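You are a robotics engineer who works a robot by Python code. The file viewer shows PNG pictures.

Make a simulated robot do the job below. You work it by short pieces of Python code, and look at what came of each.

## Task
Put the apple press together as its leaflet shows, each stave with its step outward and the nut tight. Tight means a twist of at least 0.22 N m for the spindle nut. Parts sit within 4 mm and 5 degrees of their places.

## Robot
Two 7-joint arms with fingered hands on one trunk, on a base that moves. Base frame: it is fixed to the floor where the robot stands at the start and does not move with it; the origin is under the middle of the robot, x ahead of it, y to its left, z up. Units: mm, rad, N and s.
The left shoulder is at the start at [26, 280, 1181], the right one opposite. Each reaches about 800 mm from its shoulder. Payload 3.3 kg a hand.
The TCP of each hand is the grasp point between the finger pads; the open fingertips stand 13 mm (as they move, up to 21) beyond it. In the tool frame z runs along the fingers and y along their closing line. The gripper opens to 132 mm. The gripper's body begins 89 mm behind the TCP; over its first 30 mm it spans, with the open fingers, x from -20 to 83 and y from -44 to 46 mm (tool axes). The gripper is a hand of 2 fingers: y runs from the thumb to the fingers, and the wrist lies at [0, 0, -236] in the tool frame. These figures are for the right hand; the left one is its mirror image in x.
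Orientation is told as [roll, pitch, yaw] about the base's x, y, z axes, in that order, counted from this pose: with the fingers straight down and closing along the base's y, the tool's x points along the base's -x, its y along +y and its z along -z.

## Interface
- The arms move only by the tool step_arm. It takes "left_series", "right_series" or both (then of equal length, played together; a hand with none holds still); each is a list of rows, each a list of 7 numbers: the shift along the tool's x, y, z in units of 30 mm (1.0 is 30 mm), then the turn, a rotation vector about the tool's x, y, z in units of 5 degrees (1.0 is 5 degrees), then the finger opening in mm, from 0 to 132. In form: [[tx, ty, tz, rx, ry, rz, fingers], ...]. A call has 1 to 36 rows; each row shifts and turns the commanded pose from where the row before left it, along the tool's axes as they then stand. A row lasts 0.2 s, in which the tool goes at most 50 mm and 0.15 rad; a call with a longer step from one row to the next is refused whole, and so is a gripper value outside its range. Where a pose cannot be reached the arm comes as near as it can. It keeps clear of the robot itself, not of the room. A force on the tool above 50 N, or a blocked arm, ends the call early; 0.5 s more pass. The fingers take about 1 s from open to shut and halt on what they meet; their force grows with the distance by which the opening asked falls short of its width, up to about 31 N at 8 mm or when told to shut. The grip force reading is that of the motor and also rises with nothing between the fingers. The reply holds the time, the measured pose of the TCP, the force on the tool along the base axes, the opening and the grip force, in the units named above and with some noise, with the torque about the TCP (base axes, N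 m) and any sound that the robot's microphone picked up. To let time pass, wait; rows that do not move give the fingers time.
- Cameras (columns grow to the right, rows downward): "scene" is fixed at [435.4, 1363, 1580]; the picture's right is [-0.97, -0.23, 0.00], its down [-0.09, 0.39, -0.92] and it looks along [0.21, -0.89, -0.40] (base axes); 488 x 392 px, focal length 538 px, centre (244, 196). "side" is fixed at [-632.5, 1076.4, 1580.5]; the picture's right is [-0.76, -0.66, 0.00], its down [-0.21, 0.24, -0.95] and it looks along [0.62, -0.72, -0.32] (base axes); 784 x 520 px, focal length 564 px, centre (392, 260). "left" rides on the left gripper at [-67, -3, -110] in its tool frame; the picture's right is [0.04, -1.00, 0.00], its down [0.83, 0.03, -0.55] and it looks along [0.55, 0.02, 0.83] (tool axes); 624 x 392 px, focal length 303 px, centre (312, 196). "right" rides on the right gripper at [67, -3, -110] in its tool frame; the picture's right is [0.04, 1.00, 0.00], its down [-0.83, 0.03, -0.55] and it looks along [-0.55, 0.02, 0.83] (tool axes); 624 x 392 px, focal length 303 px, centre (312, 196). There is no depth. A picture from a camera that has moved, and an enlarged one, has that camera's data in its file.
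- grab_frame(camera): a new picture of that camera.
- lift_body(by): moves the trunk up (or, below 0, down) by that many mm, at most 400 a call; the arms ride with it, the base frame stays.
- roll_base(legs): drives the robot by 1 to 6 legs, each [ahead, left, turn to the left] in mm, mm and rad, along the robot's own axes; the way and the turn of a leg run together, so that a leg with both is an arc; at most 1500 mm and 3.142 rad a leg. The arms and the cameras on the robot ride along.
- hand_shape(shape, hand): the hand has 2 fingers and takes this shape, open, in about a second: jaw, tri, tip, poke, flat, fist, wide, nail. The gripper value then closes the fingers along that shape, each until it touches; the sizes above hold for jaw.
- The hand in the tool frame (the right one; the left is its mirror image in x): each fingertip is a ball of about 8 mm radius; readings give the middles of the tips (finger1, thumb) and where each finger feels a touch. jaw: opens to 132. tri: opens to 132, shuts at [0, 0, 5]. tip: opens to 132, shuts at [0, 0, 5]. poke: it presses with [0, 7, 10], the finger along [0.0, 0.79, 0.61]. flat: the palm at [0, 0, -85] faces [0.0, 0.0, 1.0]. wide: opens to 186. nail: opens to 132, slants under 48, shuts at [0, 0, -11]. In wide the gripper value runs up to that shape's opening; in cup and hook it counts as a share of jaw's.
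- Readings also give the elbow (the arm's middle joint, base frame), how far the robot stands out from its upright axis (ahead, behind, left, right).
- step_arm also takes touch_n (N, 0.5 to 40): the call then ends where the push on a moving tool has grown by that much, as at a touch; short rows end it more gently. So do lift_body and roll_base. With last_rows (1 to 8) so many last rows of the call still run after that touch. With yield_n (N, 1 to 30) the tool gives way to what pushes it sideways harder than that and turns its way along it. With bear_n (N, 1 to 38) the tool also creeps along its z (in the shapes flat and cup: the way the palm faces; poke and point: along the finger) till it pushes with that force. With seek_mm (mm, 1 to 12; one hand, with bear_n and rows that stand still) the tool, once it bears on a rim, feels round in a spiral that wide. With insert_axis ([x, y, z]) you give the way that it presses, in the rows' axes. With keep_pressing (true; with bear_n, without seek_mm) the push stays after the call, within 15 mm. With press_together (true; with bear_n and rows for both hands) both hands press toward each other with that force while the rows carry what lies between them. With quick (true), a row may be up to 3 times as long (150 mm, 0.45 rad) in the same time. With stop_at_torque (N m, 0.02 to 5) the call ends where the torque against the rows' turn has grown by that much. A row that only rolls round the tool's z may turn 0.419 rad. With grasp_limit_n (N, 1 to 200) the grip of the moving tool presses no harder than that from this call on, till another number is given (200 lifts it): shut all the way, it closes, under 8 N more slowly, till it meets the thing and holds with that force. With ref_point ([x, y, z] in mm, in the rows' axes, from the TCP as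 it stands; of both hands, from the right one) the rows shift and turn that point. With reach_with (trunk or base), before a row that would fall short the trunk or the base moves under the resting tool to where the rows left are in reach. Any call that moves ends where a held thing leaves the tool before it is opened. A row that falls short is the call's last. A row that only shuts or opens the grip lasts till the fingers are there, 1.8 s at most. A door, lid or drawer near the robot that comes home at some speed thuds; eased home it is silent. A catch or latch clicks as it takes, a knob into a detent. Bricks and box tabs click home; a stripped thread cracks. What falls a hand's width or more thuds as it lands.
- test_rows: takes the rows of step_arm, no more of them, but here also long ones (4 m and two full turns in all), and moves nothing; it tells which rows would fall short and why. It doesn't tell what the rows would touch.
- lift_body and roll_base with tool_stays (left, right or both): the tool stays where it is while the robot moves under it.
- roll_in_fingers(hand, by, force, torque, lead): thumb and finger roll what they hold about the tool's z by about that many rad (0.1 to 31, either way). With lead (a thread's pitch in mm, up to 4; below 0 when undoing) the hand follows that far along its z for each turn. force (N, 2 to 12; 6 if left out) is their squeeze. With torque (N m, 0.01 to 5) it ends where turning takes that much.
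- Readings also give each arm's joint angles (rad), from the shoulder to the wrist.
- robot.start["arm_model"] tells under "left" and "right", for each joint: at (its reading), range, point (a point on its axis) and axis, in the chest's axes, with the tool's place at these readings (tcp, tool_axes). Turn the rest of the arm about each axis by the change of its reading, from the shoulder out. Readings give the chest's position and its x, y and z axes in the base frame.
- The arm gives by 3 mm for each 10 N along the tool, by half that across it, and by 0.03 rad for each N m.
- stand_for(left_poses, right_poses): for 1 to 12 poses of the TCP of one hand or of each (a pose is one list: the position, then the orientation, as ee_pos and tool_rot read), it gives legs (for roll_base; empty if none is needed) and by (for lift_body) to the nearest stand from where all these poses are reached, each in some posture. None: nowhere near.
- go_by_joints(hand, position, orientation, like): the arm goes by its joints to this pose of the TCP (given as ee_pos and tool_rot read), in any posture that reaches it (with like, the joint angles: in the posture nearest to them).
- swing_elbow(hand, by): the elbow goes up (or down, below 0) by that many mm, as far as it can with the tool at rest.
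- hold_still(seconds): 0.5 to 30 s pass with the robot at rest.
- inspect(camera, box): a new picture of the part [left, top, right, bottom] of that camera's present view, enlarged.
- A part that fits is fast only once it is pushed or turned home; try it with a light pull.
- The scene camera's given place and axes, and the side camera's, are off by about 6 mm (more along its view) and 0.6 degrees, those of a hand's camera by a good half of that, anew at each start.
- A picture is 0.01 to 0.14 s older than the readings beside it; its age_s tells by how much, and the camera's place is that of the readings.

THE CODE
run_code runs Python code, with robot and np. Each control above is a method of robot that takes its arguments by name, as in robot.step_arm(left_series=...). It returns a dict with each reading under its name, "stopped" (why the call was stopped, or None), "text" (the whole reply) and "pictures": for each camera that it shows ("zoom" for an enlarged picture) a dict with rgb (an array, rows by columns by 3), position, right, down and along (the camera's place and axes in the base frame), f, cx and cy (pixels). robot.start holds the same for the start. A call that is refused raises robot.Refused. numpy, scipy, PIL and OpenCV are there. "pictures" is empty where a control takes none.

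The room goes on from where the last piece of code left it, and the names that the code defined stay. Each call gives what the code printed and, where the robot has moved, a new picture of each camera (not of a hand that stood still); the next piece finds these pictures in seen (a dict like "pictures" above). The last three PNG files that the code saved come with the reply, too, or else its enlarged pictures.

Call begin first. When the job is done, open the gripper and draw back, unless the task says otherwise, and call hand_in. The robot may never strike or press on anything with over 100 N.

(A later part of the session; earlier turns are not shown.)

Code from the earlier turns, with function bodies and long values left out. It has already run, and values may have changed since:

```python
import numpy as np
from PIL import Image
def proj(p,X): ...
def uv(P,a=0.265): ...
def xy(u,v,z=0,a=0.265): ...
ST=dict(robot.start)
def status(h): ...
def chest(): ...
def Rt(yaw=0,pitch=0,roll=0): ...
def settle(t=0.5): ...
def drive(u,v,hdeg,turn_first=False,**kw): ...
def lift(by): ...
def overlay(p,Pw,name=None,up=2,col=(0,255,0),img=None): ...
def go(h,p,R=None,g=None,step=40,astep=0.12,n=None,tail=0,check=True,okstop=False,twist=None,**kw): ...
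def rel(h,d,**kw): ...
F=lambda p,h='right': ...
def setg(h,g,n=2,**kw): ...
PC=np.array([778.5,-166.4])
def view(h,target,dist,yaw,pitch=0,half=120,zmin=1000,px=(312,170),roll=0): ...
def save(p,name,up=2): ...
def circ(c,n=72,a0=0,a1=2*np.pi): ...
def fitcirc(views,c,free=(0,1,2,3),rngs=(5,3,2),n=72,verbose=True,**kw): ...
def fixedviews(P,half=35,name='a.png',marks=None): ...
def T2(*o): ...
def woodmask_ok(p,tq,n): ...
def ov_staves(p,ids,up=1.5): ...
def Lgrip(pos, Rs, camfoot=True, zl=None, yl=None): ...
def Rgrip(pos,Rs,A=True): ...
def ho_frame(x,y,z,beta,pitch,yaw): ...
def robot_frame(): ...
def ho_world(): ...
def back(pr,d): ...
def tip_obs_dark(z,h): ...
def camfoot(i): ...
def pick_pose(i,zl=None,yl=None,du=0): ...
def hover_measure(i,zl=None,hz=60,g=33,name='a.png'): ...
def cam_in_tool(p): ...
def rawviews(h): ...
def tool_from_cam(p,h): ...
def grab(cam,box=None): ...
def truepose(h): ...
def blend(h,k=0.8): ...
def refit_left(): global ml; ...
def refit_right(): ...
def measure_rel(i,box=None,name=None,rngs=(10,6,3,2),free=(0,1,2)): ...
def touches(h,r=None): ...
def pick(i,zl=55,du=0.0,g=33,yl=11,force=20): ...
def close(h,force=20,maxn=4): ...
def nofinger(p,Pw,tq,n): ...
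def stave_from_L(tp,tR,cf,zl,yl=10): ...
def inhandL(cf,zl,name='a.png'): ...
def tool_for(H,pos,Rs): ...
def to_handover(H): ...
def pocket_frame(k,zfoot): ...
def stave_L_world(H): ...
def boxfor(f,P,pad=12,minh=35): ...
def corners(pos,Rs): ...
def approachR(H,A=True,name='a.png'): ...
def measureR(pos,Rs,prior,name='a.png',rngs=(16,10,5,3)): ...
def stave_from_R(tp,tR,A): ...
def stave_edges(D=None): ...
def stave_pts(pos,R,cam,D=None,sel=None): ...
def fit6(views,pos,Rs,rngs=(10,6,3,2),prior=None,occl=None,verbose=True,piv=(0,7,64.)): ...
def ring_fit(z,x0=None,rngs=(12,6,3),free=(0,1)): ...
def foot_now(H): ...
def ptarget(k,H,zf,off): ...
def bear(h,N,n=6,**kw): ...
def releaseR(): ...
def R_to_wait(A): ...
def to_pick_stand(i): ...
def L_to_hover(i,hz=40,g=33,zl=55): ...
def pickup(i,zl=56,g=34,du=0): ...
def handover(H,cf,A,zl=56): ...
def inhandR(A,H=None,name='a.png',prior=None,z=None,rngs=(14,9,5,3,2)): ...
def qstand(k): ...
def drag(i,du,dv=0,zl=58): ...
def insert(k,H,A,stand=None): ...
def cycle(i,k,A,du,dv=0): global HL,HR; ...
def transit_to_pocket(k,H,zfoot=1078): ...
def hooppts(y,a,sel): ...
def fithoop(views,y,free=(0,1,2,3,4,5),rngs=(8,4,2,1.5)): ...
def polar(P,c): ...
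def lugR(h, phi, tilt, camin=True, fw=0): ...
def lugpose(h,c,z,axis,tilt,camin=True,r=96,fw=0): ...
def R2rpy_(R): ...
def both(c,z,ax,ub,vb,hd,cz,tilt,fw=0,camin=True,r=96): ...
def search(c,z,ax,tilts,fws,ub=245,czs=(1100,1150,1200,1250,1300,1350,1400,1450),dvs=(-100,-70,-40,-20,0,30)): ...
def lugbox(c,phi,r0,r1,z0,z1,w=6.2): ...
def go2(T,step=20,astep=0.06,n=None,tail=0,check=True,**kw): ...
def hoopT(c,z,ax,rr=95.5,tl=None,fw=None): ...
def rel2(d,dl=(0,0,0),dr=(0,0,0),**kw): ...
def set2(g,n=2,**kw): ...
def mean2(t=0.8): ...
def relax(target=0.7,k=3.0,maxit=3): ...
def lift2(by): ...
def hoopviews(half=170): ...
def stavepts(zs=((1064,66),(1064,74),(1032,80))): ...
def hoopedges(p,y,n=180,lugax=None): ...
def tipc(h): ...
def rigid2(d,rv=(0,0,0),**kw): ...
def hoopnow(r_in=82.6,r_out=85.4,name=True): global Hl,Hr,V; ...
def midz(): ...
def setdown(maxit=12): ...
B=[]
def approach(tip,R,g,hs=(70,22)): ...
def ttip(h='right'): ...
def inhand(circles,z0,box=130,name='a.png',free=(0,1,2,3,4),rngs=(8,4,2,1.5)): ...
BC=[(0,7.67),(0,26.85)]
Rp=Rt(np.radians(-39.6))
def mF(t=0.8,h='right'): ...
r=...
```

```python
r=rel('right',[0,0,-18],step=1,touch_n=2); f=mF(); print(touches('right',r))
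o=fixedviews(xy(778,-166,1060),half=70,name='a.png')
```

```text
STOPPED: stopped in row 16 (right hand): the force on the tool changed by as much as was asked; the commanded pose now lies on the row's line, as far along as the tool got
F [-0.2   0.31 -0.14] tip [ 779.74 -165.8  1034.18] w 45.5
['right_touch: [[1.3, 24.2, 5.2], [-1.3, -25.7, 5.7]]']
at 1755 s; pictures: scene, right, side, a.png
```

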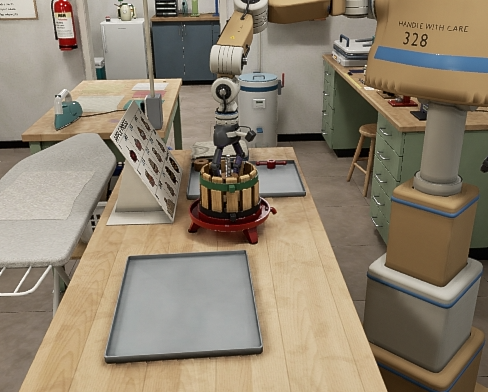

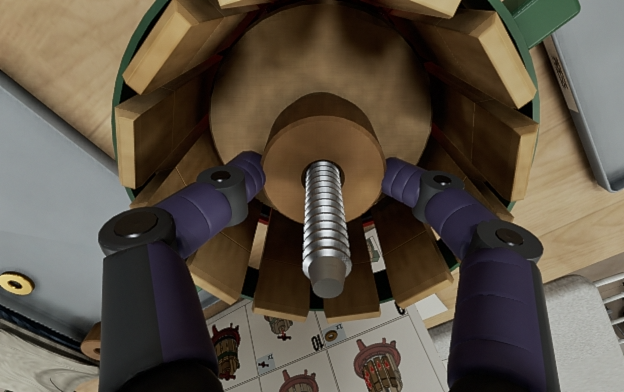

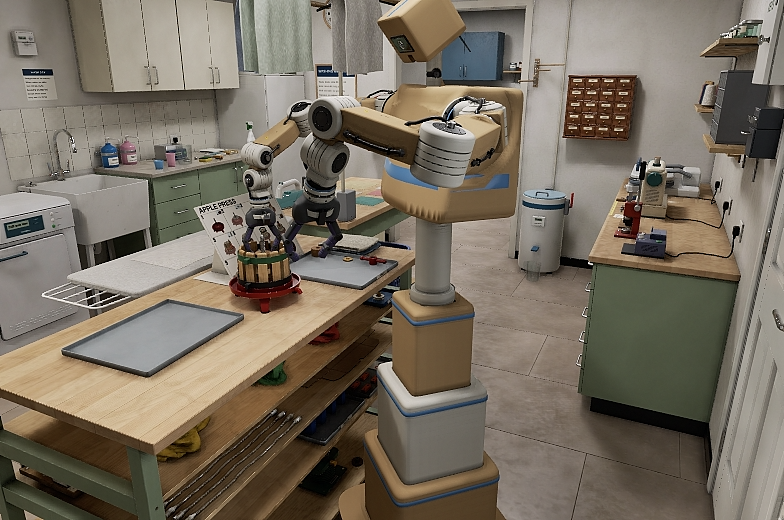

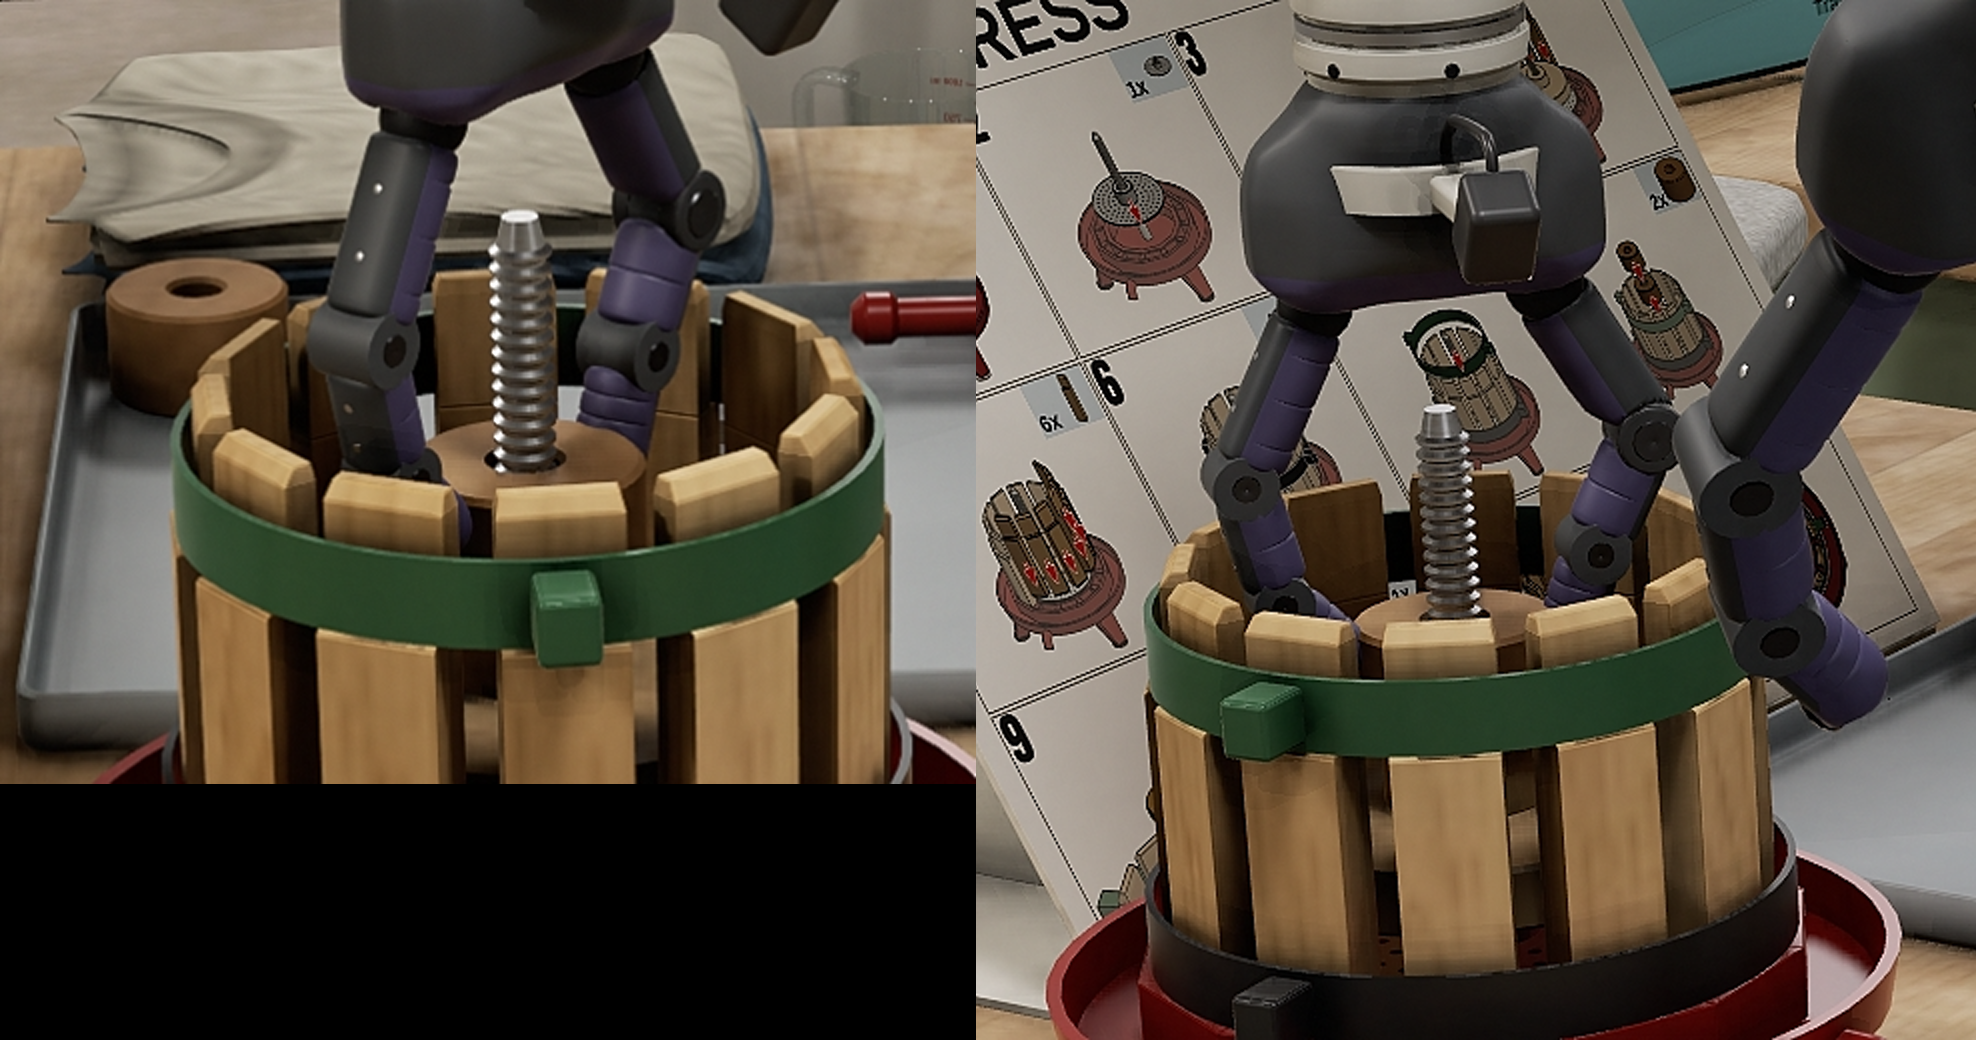

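```python
r=setg('right',56,4); print(touches('right',r)); mF()
rel('right',[0,0,20],step=3,touch_n=3); mF()
rel('right',[0,0,75],step=15); setg('right',100,3); settle()
f=F(grab('right')); c=proj(f,xy(*PC,1040)); z=F(grab('right',[c[0]-70,max(0,c[1]-44),c[0]+70,max(0,c[1]-44)+88]))
c1=fitcirc([z],[*PC,1037,26.85],free=(0,1,2),rngs=(10,5,2)); overlay(z,circ(c1)[0],'b.png')
```

```text
[]
F [ 0.3  -0.09  0.21] tip [ 779.72 -165.78 1034.19] w 54.9
F [-0.16  0.07 -0.23] tip [ 778.27 -166.02 1054.87] w 55.1
circle [ 778.75 -165.88 1036.18   26.85] 43 0.56
at 1764 s; pictures: scene, right, side, b.png
```

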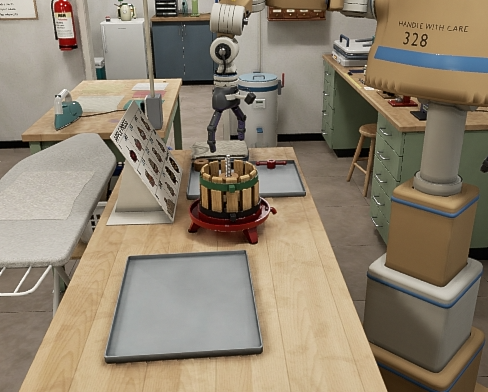

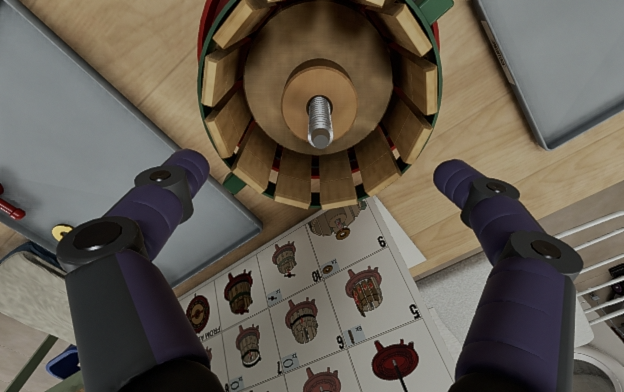

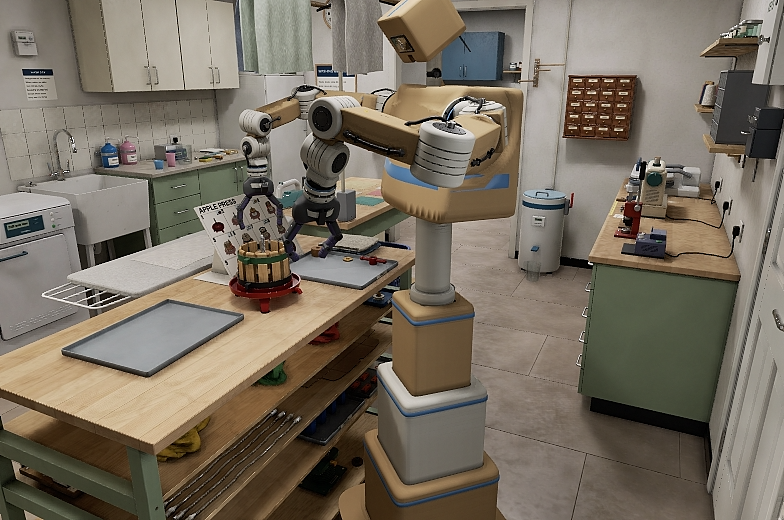

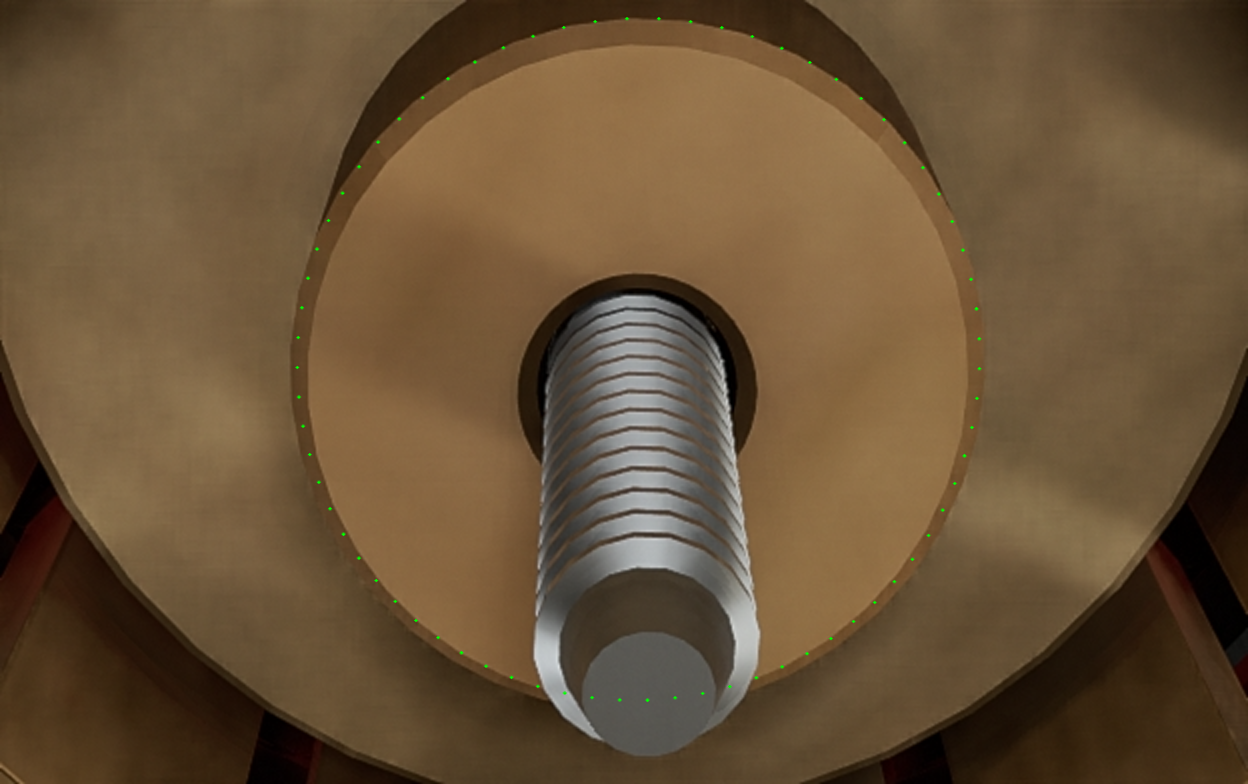

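```python
go('right',xy(800,-300,1150),g=64); drive(196,-395,45); print(ttip())
Rb=Rt(np.radians(-75)); b2=np.array([874.7,-628,911.0])
go('right',xy(830,-590,1090),Rb); lift(-75)
p=approach(xy(*b2),Rb,64); status('right')
r=go('right',p,Rb,step=6,touch_n=3); settle(); t=ttip(); print(r['stopped'],t)
f=F(grab('right')); c=proj(f,p); z=F(grab('right',[c[0]-130,c[1]-82,c[0]+130,c[1]+82]))
hole=fitcirc([z],B[1][0],free=(0,1),rngs=(8,4,2)); overlay(z,np.vstack([circ(hole)[0],circ(np.r_[hole[:3],26.85])[0]]),'a.png')
```

```text
base [ 194.41 -398.53   44.52]
[ 795.33 -538.25 1146.09]
blend [ 0.54 -2.43  0.46] [0.33 0.78 0.15]
right pos [1008.7 -375.6  937.3] rot [0.001, 0.0, -1.04] F [0.7, 0.7, 0.3] M [-0.02, 0.02, -0.01] w 64.2 gf 0.1 q [ 1.04  0.98 -1.33  0.44 -1.22  0.06  1.52]
None [ 873.56 -628.24  911.17]
circle [ 874.37 -628.35  915.3     7.66] 72 0.49
at 1778 s; pictures: scene, right, left, side, a.png
```

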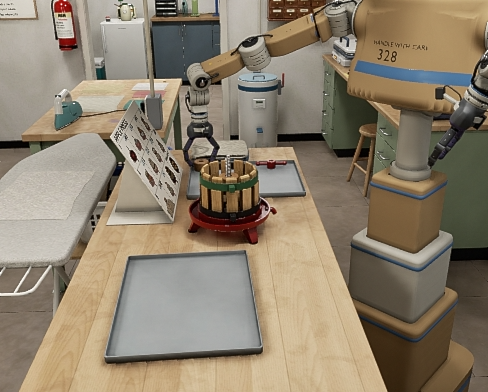

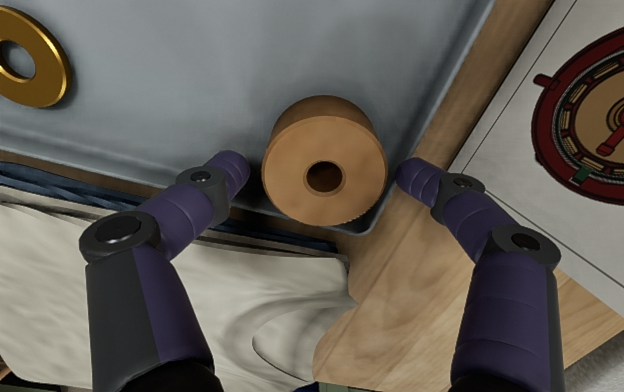

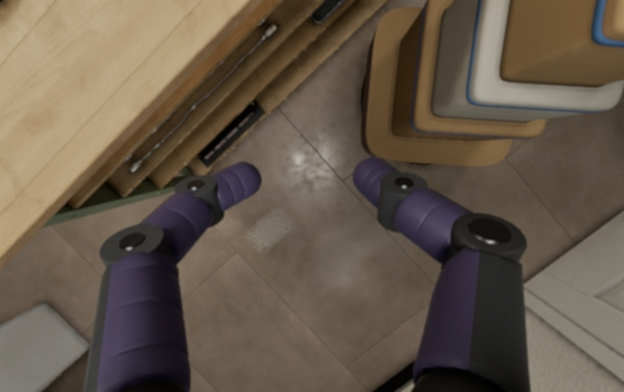

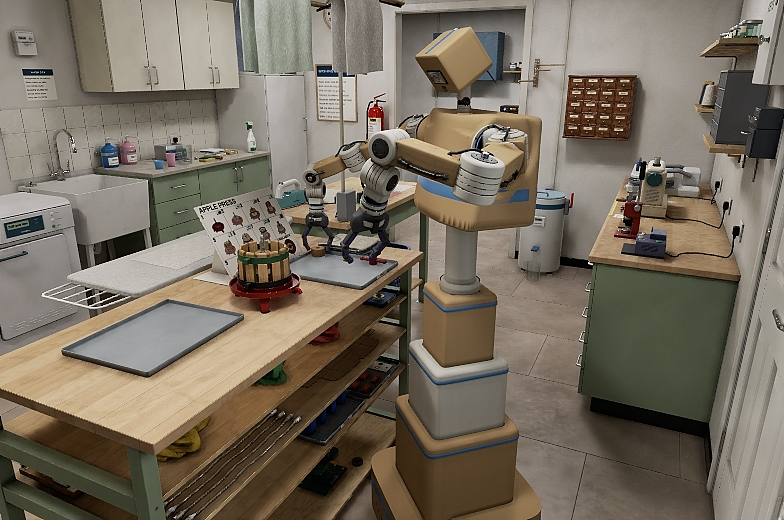

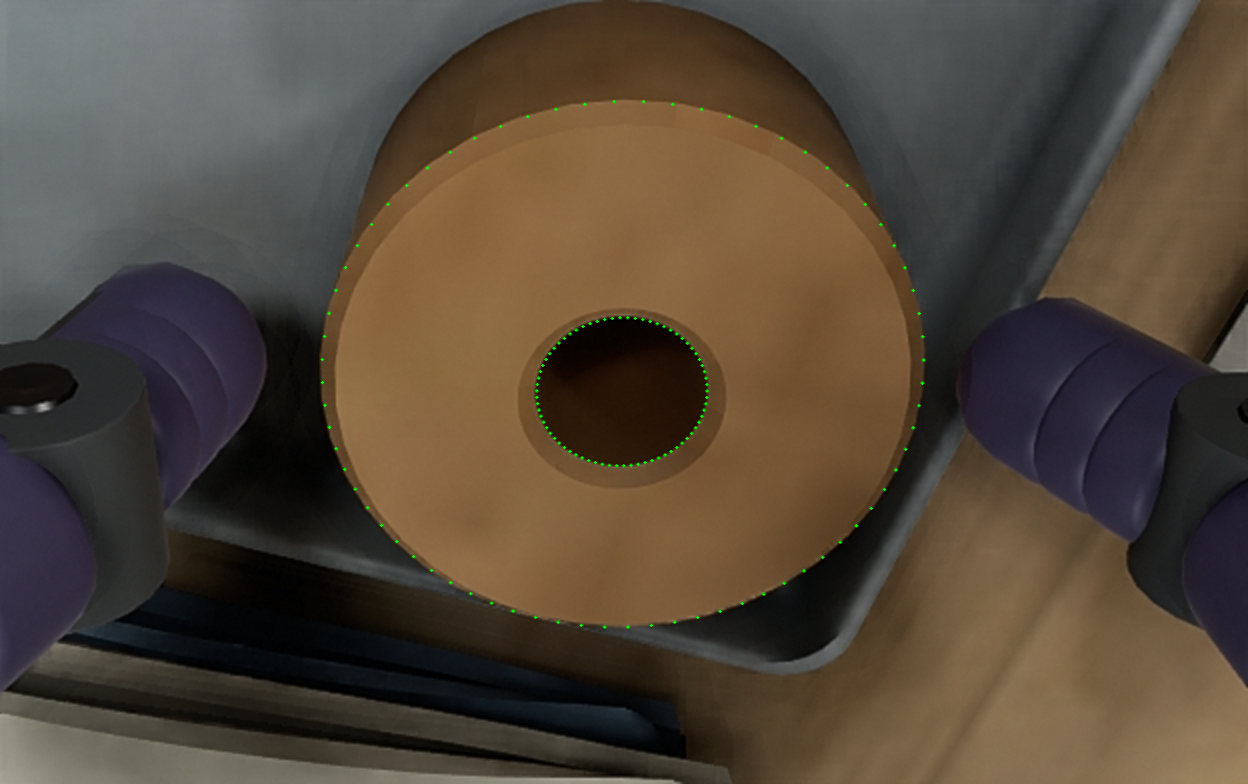

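```python
rel('right',[0.6,0,-1.5],n=1); close('right',12)
rel('right',[0,0,25],step=6); mF()
go('right',xy(820,-590,1030),Rp,step=20); lift(1465-chest()[0][2]); go('right',xy(805,-560,1142),Rp,step=25); print(ttip())
drive(196,-170,45)
go('right',xy(*PC,1146),Rp,step=25); settle(); blend('right'); go('right',xy(*PC,1137),Rp); settle(); print(ttip())
off,ax=inhand(BC,6.2,name='b.png')
o=fixedviews(xy(778,-166,1100),half=70,name='a.png')
```

```text
right closed w 45.8 gf 11.9 ['right_touch: [[-1.0, 26.0, 4.5], [0.8, -25.0, 4.0]]'] F [0.1, 0.7, -0.6]
F [ 0.05  0.09 -0.38] tip [ 874.64 -627.84  934.66] w 45.8
[ 805.62 -560.39 1136.77]
base [ 195.51 -171.49   44.35]
[ 778.28 -166.43 1130.4 ]
rev [ 778.5  -166.1  1136.86] [ 0.13 -0.04] 133 0.25
in tool [ 0.25  0.53 -1.53] [-0. -0. -1.]
at 1795 s; pictures: scene, right, left, side, b.png, a.png
```

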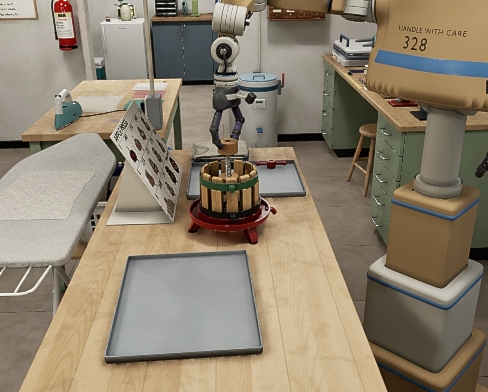

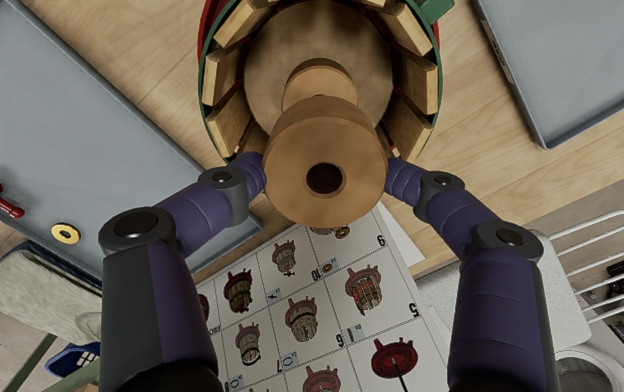

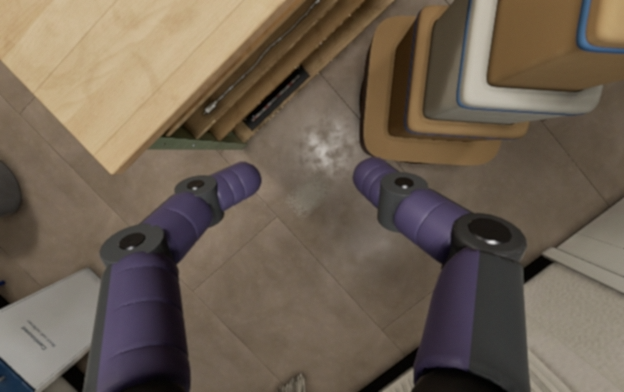

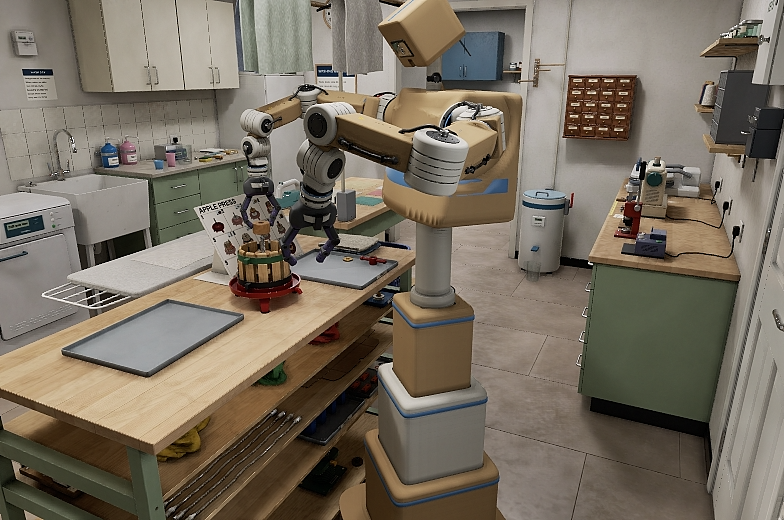

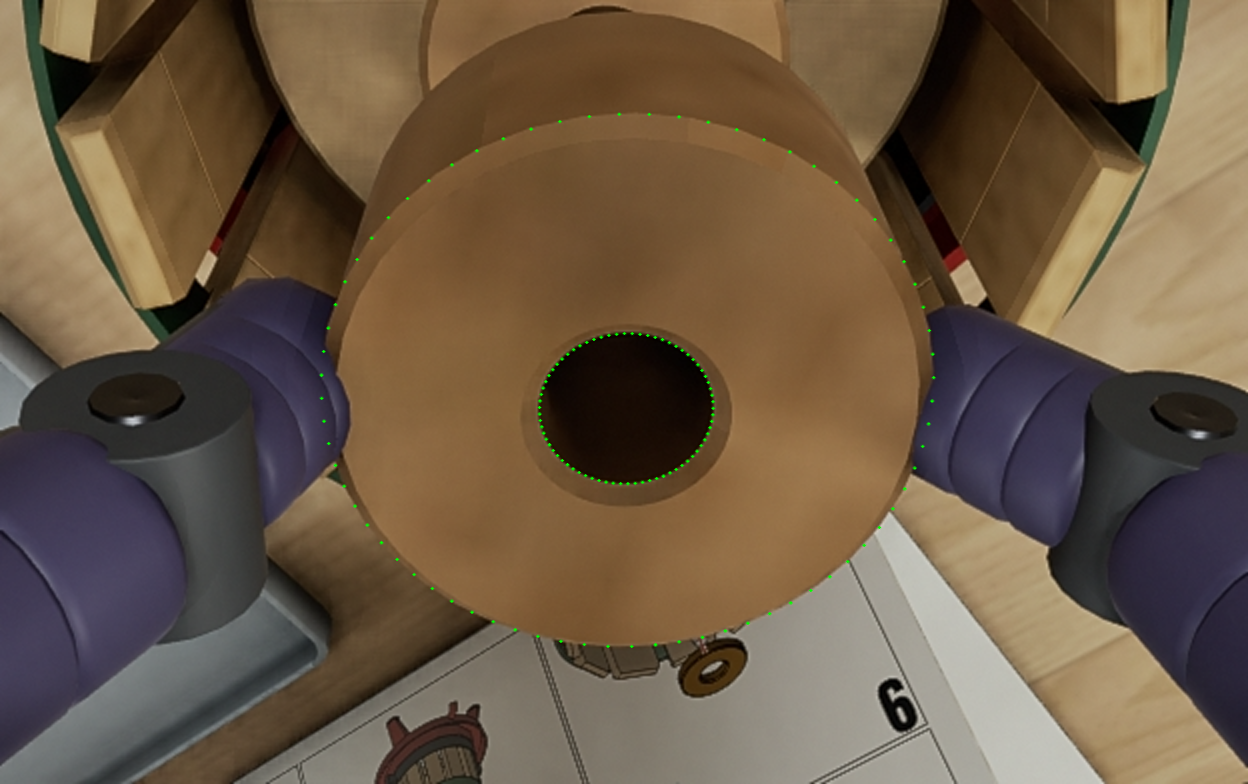

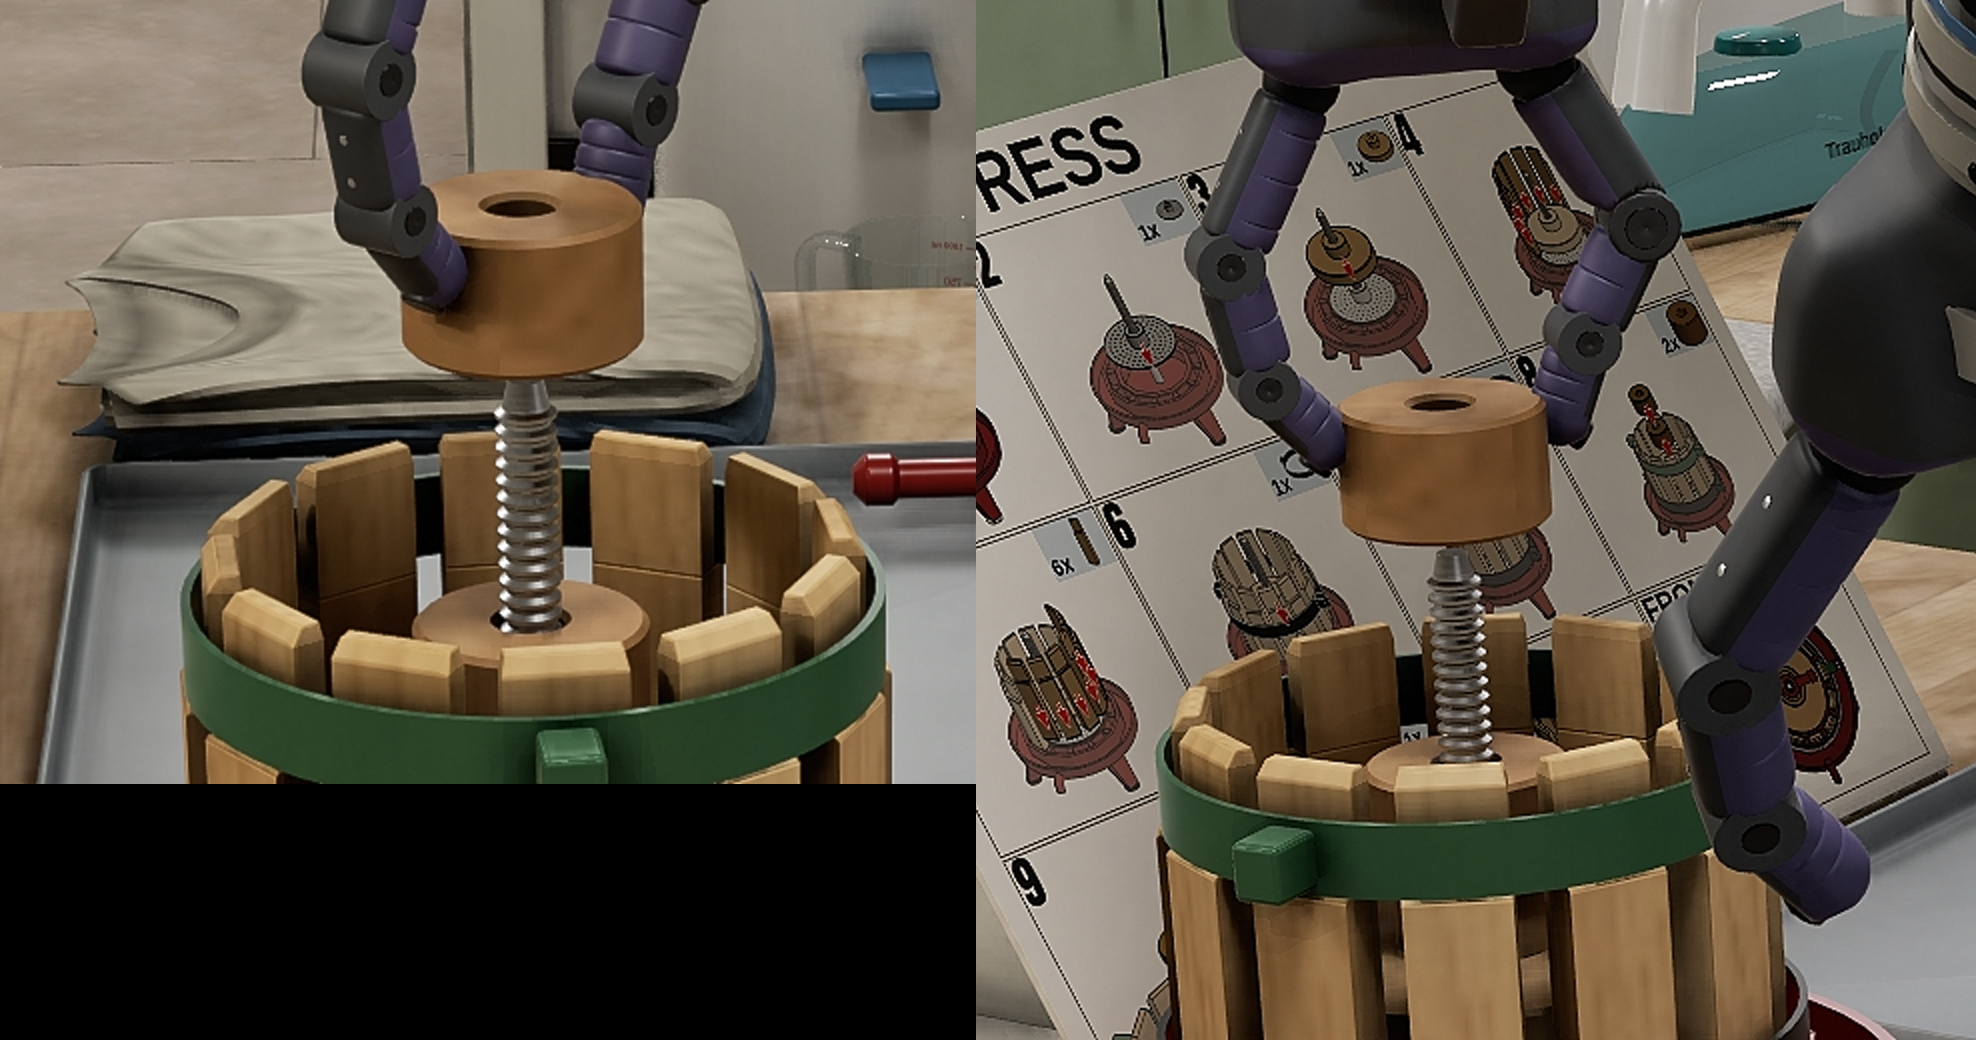

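```python
rel('right',[-0.3,-0.9,-3]); 
def sink(zgoal,chunks=(-20,-20,-15,-15,-10),step=2,tn=2.5):
    for k in range(9):
        t=ttip(); dz=max(-20,zgoal-4-t[2])
        r=rel('right',[0,0,dz],step=step if t[2]+dz>zgoal+5 else 1,touch_n=tn,check=False); f=mF()
        lat=np.hypot(f[0],f[1])
        if r['stopped'] and ttip()[2]<zgoal+5: return True
        if lat>0.6: rel('right',np.r_[f[:2]/lat*0.9,0],n=1,check=False)
        elif r['stopped']: return False
    return False
print(sink(1064))
o=fixedviews(xy(778,-166,1070),half=70,name='a.png')
```

```text
F [ 0.39  0.09 -0.18] tip [ 777.13 -166.98 1107.58] w 45.6
F [ 0.01  0.03 -0.17] tip [ 777.16 -167.27 1089.14] w 45.3
F [ 0.03  0.18 -0.38] tip [ 776.09 -167.38 1068.31] w 45.3
STOPPED: stopped in row 6 (right hand): the force on the tool changed by as much as was asked; the commanded pose now lies on the row's line, as far along as the tool got
F [-0.11  0.17 -0.37] tip [ 777.42 -167.06 1065.77] w 45.3
True
at 1807 s; pictures: scene, right, side, a.png
```

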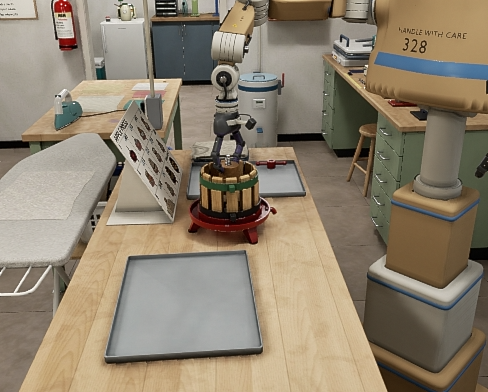

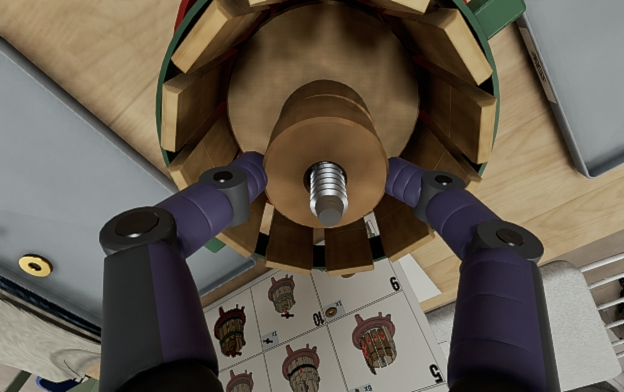

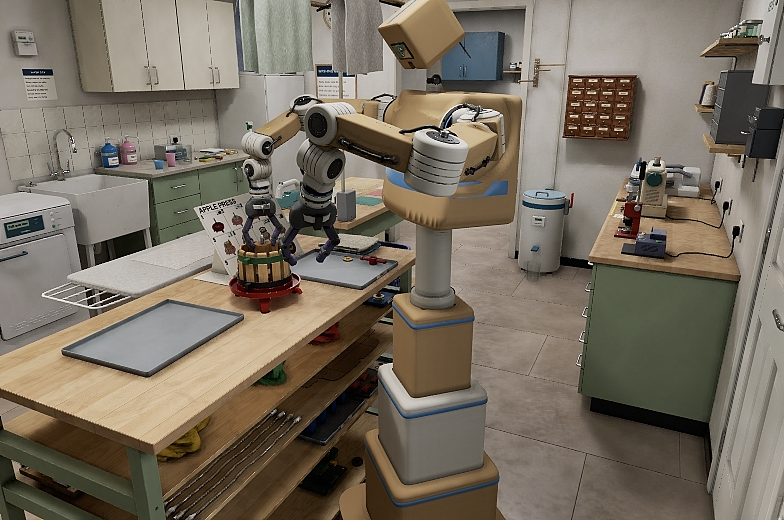

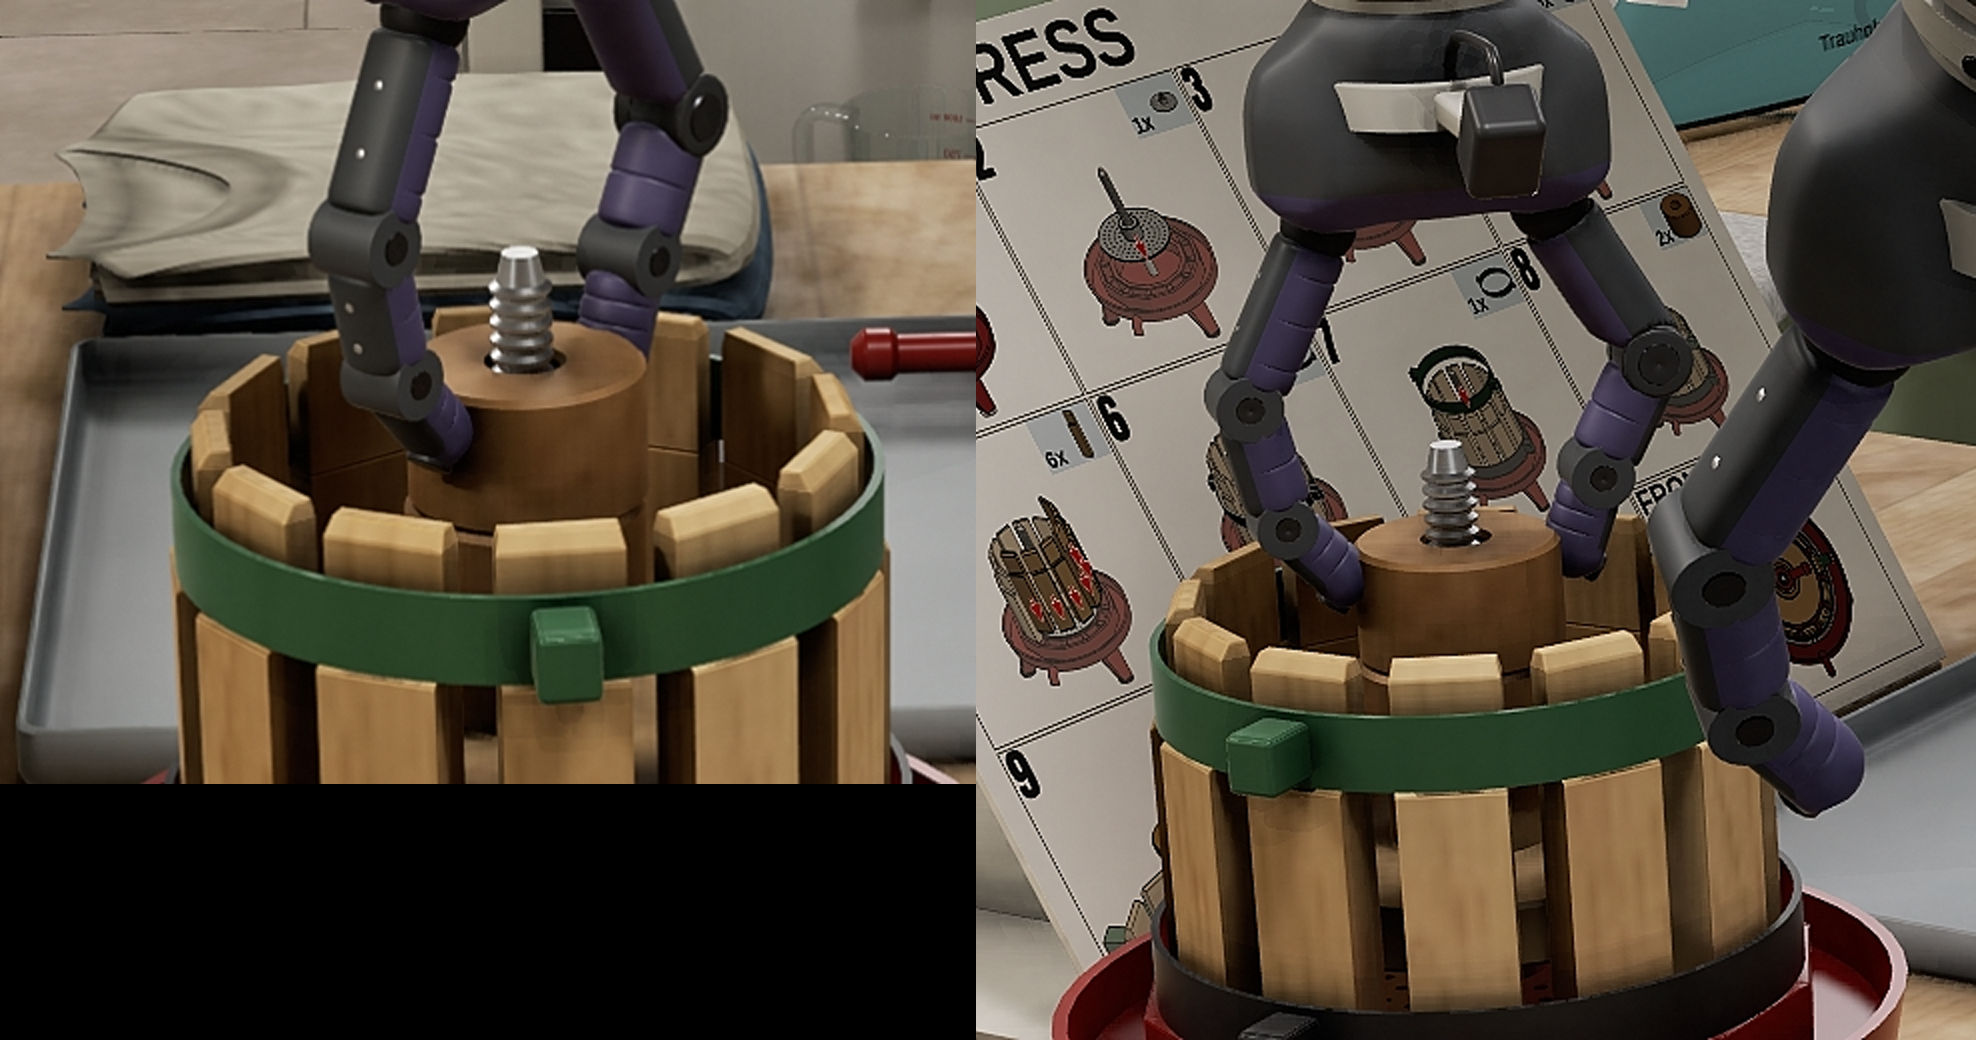

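```python
rel('right',[0.4,0.3,-0.7],n=1); mF(); setg('right',62,4); rel('right',[0,0,20],step=5,touch_n=3); rel('right',[0,0,55],step=20)
go('right',xy(800,-300,1150),g=132); drive(180,-330,45); lift(-40)
go('right',xy(740,-520,1060))
WV=[view('right',xy(737,-627,890),200,-40,0,half=40,zmin=940),view('right',xy(737,-627,890),200,60,0,half=40,zmin=940)]
NV=[view('right',xy(622,-626,900),220,60,0,half=75,zmin=960),view('right',xy(622,-626,900),220,-30,0,half=75,zmin=960)]
Image.fromarray(np.hstack([WV[0][1]['rgb'],WV[1][1]['rgb']])).save('a.png'); save(NV[0][1],'b.png'); save(NV[1][1],'c.png')
```

```text
F [-0.22 -0.14  1.07] tip [ 777.55 -167.05 1065.6 ] w 45.3
base [ 179.14 -333.36   45.21]
at 1832 s; pictures: scene, right, left, side, a.png, b.png, c.png
```

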